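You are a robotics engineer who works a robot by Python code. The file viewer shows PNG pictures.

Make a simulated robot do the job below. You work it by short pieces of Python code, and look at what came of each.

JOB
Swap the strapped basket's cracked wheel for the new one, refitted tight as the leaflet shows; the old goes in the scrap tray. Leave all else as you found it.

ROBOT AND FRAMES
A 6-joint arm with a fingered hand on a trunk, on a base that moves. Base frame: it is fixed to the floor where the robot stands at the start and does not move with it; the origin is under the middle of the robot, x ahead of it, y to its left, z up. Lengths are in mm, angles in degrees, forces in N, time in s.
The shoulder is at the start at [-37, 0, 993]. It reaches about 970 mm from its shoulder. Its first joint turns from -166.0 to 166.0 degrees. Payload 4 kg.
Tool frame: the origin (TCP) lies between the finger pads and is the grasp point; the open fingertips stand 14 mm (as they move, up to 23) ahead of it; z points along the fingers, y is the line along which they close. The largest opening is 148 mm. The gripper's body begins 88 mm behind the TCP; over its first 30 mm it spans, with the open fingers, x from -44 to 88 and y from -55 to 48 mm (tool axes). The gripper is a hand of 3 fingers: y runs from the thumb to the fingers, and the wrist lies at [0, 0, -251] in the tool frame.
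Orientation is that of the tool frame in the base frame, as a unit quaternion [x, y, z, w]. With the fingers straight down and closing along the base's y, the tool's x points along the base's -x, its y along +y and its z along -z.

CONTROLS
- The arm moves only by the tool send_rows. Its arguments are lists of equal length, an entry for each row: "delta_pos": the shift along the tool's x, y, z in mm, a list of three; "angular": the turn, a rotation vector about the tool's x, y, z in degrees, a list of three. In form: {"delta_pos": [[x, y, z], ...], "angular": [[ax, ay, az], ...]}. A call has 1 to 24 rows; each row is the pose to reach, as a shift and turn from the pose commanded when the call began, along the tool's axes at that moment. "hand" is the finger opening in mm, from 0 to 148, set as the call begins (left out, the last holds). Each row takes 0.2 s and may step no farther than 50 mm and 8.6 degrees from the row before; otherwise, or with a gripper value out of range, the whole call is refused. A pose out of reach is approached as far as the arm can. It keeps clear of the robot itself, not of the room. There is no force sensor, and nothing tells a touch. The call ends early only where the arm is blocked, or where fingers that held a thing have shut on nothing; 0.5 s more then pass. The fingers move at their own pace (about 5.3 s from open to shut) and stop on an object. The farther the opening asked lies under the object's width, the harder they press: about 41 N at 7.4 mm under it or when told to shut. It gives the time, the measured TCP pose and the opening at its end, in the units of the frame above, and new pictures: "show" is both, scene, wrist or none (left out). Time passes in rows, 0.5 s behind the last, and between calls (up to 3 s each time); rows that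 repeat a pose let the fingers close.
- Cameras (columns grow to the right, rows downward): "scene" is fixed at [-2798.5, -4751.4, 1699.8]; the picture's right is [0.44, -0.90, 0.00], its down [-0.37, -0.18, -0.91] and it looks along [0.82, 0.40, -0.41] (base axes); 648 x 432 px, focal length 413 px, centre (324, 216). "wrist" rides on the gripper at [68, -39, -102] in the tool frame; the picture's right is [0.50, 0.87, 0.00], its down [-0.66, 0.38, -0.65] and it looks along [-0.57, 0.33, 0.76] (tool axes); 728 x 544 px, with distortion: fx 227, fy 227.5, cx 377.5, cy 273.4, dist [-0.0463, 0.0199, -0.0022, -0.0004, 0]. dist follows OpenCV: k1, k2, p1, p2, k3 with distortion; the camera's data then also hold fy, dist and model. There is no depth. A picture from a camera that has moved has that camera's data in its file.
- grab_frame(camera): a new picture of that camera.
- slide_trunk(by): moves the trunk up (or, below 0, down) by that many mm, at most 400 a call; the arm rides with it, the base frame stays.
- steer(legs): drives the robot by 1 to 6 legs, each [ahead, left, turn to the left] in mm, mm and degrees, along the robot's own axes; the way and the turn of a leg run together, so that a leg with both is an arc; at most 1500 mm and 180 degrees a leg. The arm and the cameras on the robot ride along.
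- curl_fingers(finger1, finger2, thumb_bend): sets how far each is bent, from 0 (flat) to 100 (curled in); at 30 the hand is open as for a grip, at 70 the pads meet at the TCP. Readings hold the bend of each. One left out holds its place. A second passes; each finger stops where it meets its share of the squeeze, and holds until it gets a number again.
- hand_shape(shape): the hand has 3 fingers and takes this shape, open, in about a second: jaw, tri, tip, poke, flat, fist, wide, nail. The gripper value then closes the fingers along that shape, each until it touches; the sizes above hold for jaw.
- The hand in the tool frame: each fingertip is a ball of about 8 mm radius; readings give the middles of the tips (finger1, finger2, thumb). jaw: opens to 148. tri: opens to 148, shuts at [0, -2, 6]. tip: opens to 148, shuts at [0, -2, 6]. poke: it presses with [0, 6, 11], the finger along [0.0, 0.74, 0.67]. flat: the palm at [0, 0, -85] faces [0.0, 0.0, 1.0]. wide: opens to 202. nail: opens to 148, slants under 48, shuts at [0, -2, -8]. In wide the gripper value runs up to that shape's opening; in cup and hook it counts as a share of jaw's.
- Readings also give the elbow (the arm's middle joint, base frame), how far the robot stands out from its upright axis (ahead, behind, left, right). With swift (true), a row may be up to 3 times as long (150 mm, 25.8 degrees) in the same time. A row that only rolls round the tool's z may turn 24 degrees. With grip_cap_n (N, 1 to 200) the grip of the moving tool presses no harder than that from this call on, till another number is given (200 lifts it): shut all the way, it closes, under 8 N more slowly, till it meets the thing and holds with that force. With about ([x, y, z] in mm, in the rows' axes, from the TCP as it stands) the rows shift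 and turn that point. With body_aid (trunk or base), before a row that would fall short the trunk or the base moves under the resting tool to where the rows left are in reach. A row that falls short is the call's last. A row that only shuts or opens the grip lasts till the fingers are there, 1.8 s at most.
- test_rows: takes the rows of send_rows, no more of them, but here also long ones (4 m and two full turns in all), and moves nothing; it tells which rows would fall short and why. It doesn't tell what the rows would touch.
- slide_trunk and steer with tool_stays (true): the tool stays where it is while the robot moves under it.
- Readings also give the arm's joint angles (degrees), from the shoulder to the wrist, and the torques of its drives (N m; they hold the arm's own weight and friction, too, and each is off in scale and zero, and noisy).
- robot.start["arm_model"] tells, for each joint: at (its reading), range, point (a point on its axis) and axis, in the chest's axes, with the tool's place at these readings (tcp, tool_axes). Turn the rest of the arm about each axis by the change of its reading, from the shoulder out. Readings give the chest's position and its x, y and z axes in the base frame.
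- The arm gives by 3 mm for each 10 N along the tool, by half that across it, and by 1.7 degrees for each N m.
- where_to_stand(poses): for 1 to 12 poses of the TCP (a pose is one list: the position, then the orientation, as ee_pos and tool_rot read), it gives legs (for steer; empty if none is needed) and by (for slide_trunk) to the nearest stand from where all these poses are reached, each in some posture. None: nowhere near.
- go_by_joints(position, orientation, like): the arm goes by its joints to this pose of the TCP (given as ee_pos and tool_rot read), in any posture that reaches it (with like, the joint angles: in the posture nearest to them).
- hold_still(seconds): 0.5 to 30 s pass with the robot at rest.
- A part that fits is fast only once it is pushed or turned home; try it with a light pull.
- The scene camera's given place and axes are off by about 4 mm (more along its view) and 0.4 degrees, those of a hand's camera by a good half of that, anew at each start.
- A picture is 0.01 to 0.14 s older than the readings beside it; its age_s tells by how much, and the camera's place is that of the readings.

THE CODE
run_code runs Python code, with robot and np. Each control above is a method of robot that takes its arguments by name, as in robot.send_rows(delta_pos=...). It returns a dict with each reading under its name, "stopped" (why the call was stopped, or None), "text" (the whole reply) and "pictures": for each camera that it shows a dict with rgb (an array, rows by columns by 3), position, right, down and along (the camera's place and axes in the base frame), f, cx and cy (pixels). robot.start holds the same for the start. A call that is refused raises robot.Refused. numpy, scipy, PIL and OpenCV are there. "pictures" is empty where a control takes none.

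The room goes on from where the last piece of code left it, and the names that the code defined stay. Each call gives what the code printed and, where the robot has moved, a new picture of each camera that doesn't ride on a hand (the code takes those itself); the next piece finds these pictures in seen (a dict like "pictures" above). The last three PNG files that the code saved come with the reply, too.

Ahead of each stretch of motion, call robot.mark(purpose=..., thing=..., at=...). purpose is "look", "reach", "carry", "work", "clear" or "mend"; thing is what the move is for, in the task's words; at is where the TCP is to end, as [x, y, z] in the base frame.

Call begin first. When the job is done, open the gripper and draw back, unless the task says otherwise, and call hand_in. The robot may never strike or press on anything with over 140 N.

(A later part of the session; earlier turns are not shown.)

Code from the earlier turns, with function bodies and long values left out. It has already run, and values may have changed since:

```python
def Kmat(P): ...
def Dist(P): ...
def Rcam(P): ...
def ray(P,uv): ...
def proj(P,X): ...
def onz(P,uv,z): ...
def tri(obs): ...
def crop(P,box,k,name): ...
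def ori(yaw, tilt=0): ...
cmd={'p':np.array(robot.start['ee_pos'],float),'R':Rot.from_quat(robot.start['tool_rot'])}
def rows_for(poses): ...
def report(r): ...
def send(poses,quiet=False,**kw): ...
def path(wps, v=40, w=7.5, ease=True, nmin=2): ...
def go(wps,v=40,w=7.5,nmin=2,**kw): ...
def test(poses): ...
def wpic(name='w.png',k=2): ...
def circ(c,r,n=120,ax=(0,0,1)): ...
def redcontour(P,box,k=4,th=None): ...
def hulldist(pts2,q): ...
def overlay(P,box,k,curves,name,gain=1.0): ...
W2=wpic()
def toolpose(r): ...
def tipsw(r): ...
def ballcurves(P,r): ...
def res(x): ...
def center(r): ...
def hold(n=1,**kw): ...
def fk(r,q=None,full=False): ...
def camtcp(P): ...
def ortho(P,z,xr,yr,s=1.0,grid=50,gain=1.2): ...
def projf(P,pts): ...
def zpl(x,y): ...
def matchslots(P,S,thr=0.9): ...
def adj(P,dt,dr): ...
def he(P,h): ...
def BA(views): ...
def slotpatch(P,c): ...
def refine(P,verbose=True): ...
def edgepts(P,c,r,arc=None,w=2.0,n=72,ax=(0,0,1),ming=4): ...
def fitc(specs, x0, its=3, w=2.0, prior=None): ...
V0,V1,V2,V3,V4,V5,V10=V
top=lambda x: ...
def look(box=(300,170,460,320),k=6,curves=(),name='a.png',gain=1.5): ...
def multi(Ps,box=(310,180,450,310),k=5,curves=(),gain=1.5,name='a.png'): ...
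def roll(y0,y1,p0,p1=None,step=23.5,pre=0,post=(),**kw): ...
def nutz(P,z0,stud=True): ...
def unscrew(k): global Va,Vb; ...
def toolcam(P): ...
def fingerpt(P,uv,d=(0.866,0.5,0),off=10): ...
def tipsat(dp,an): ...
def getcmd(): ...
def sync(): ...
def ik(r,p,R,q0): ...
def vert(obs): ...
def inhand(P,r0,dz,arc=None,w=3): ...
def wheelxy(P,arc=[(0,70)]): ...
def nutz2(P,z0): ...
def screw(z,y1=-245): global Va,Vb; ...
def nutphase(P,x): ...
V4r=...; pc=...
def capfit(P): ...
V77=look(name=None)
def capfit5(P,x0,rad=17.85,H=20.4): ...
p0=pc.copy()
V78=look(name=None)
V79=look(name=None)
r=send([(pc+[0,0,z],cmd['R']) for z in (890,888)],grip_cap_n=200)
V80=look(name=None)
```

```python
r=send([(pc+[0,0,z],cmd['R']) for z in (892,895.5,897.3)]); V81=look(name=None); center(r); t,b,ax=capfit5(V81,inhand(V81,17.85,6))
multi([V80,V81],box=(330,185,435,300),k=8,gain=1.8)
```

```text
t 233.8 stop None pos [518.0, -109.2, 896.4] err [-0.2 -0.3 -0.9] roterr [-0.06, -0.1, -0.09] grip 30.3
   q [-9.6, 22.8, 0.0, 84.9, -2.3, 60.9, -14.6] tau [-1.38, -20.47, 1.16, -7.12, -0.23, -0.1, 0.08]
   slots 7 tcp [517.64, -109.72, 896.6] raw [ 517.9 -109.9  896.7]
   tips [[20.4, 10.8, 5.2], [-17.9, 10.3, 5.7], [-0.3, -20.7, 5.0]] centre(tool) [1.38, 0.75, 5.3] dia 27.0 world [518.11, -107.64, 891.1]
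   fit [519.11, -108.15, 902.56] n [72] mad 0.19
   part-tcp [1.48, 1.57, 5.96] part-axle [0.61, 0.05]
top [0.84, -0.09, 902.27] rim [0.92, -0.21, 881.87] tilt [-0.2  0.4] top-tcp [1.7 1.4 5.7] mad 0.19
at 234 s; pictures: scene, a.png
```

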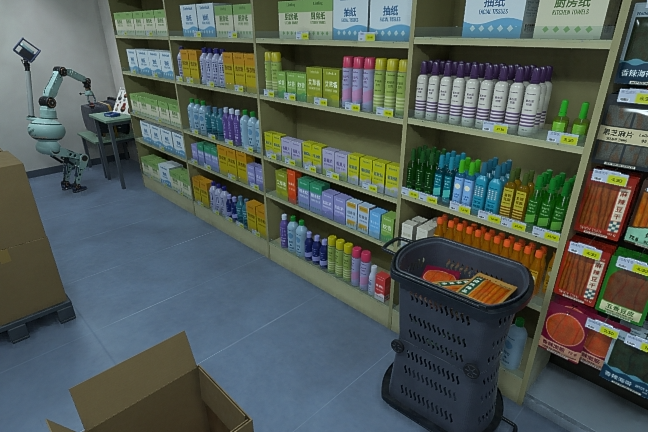

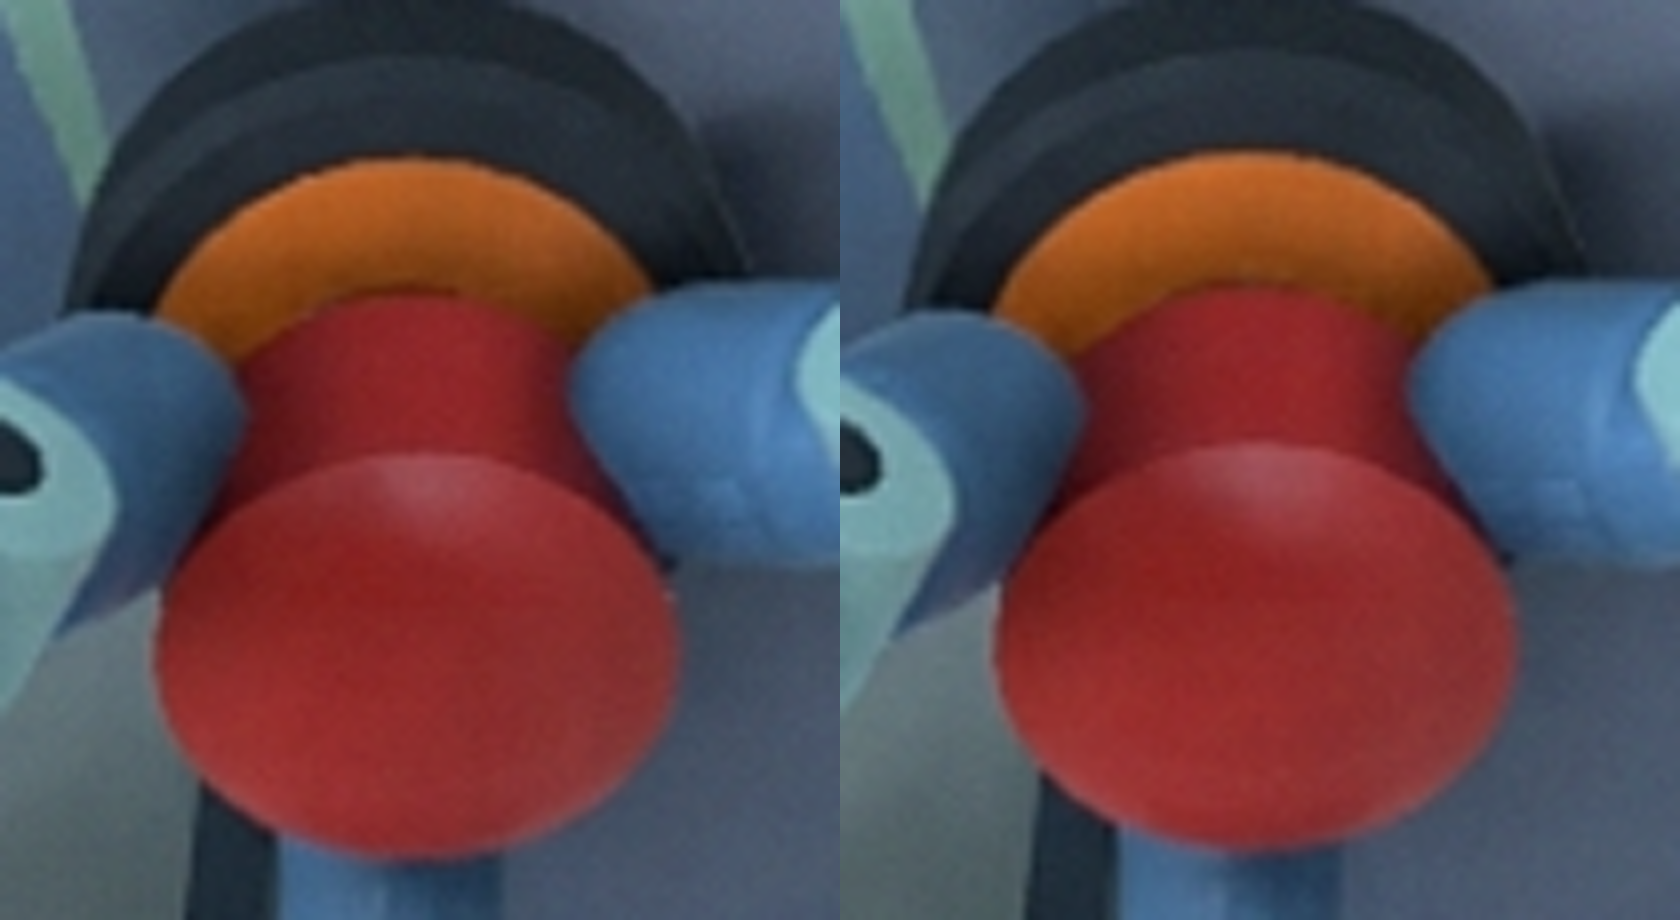

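```python
end=[430,-170,1060]
robot.mark(purpose='clear',thing='red cap',at=end)
r=send([(pc+[0,0,z],cmd['R']) for z in (895.5,895.5,895.5,897,908,930)],hand=148); V82=look(name=None); capfit5(V82,fitc([(V82,lambda x:(x[:3],17.85),None)],[519.1,-108.2,902.6]))
r=go([([505,-118,985],ori(-66)),(end,ori(-70))],v=30,nmin=8); W83=wpic(); V83=refine(W83); print(r['grip_width'])
capfit5(refine(W2),np.array([519.1,-108.2,902.6]))
multi([V2,V82],box=(320,150,440,280),k=7)
```

```text
t 235.5 stop None pos [518.9, -108.1, 929.8] err [ 0.7  0.8 -0.2] roterr [-0.06, -0.1, -0.19] grip 147.7
   q [-9.9, 21.1, 0.0, 82.3, -2.3, 65.3, -14.4] tau [-1.02, -19.08, 0.99, -6.48, -0.04, 0.06, -0.03]
   slots 8 tcp [517.84, -108.25, 929.07] raw [ 518.2 -108.1  929.9]
   fit [519.08, -108.37, 902.69] n [70] mad 0.11
top [0.8, -0.34, 902.3] rim [0.84, -0.39, 881.9] tilt [-0.1  0.1] top-tcp [  1.5  -0.3 -26.8] mad 0.17
t 237.4 stop None pos [429.5, -172.6, 1061.1] err [-0.5 -2.6  1.1] roterr [-0.08, -0.51, -0.05] grip 147.8
   q [-3.4, 1.5, 0.0, 89.7, -0.8, 77.0, -16.7] tau [-1.7, -12.72, 0.82, -7.23, -0.21, 0.12, 0.05]
   slots 10 tcp [429.31, -171.87, 1060.74] raw [ 429.2 -173.3 1061. ]
147.8
   slots 8 tcp [517.33, -109.54, 954.93] raw [ 517.3 -109.4  954.7]
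top [0.52, -0.04, 902.43] rim [0.68, -0.06, 882.03] tilt [-0.5  0. ] top-tcp [  1.7   1.3 -52.5] mad 0.11
at 237 s; pictures: scene, w.png, a.png
```

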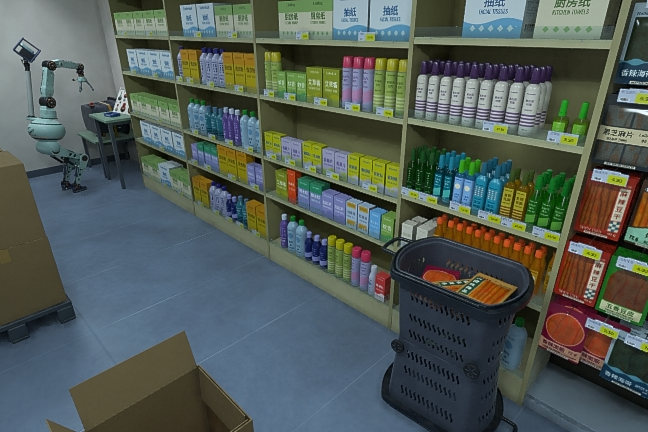

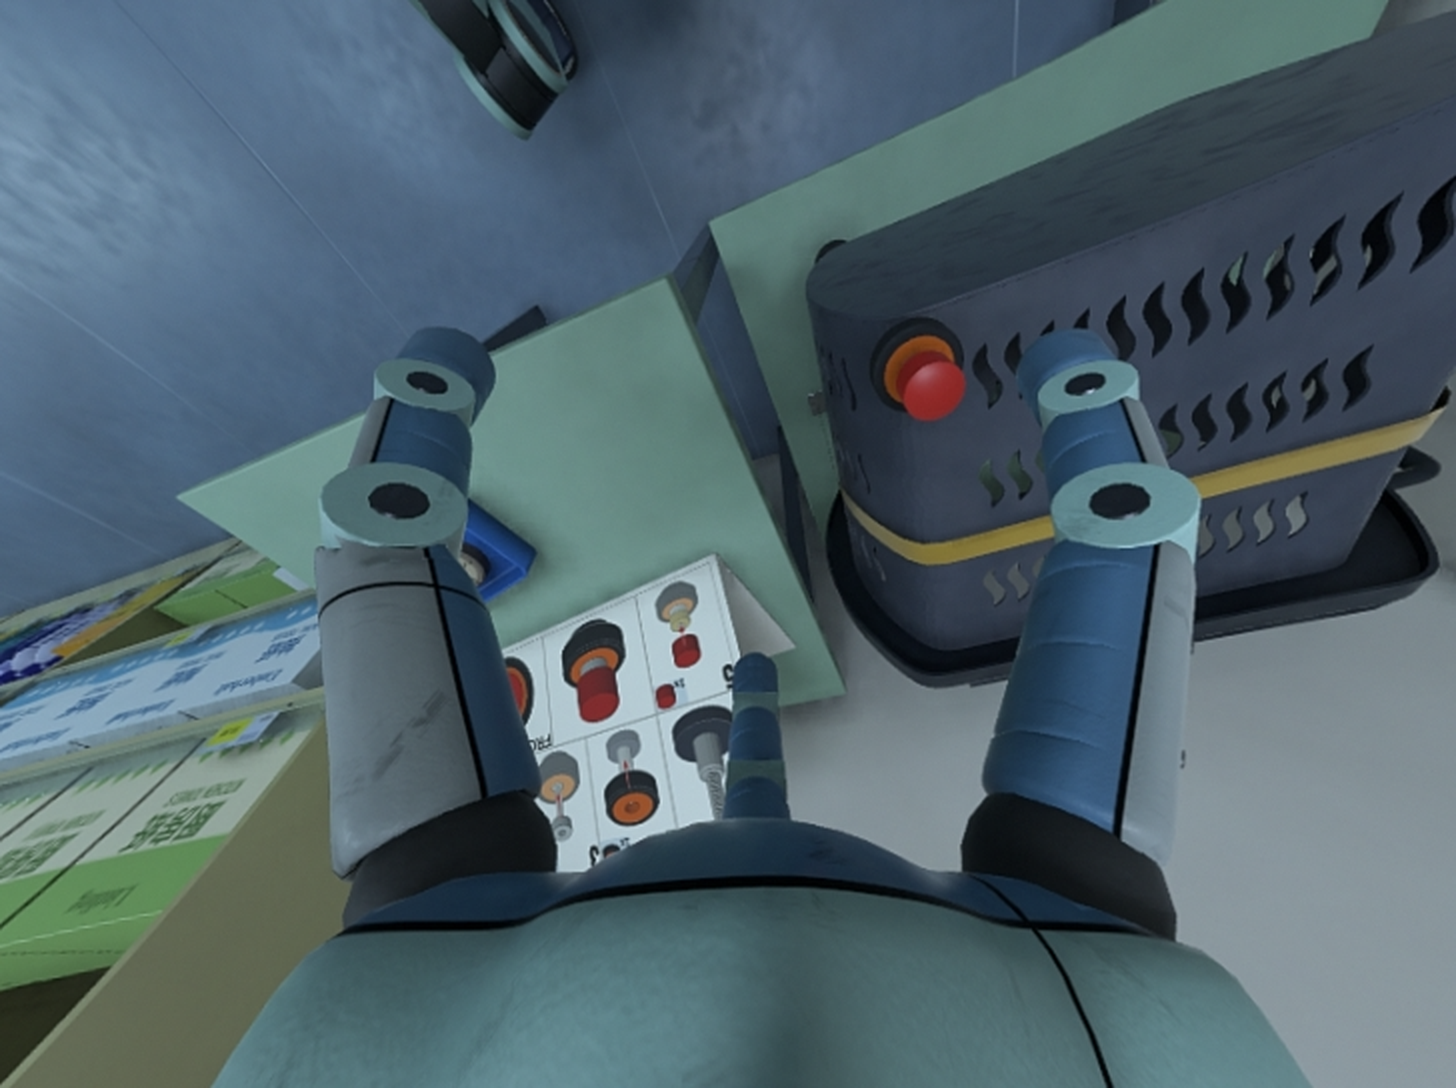

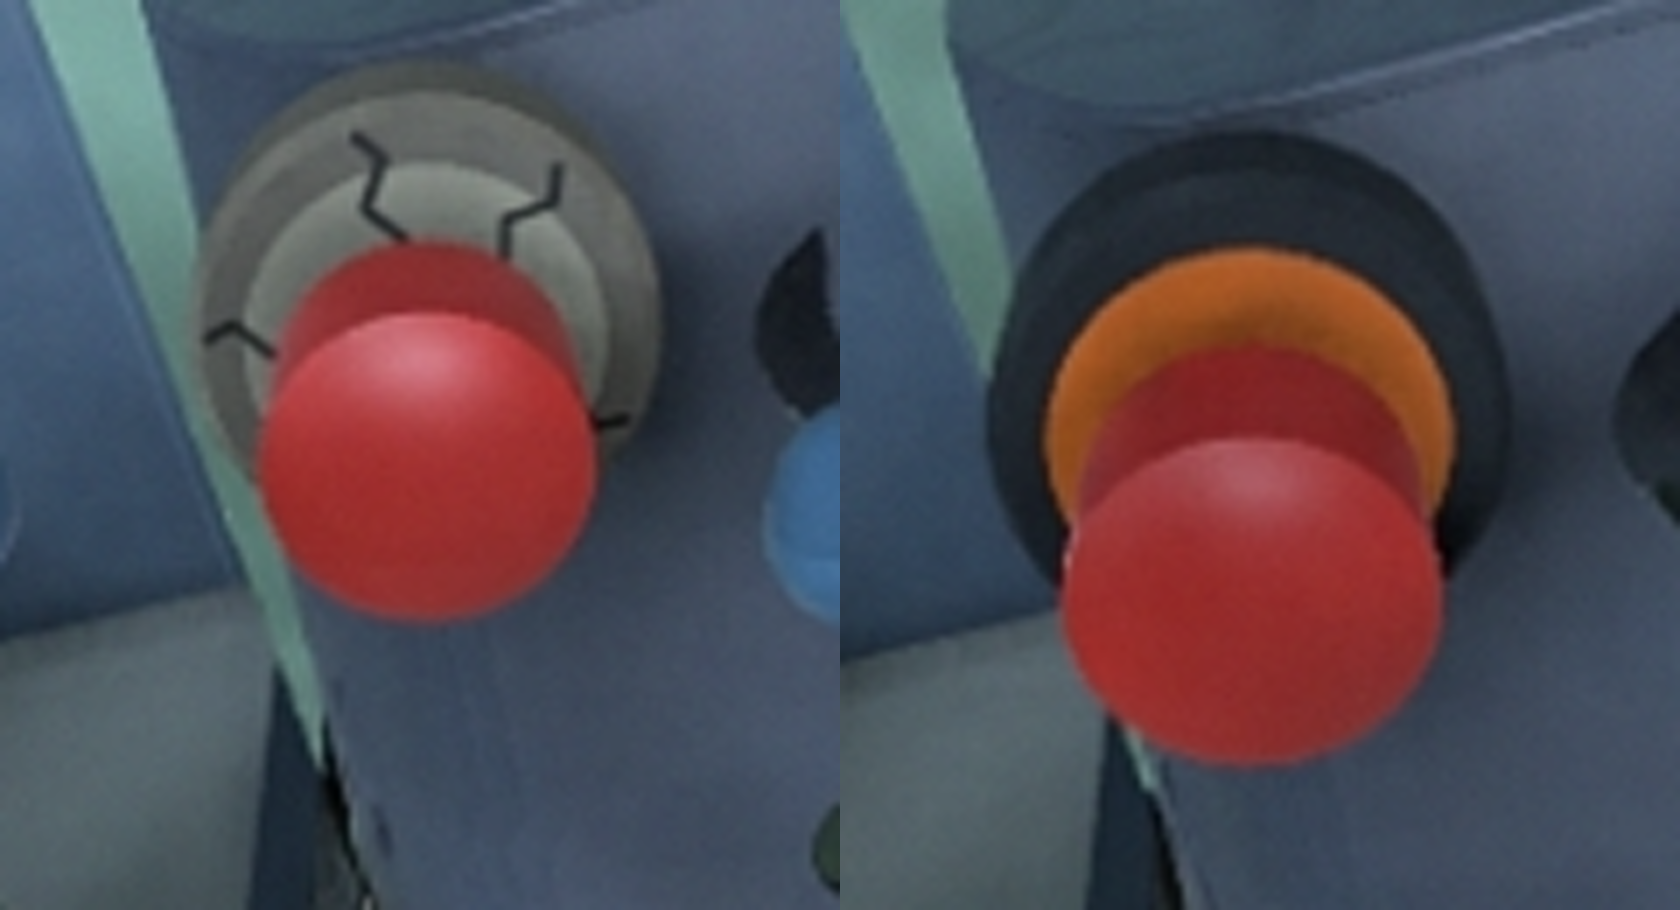

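Request:
hand_in()

```text
Handed in.
```

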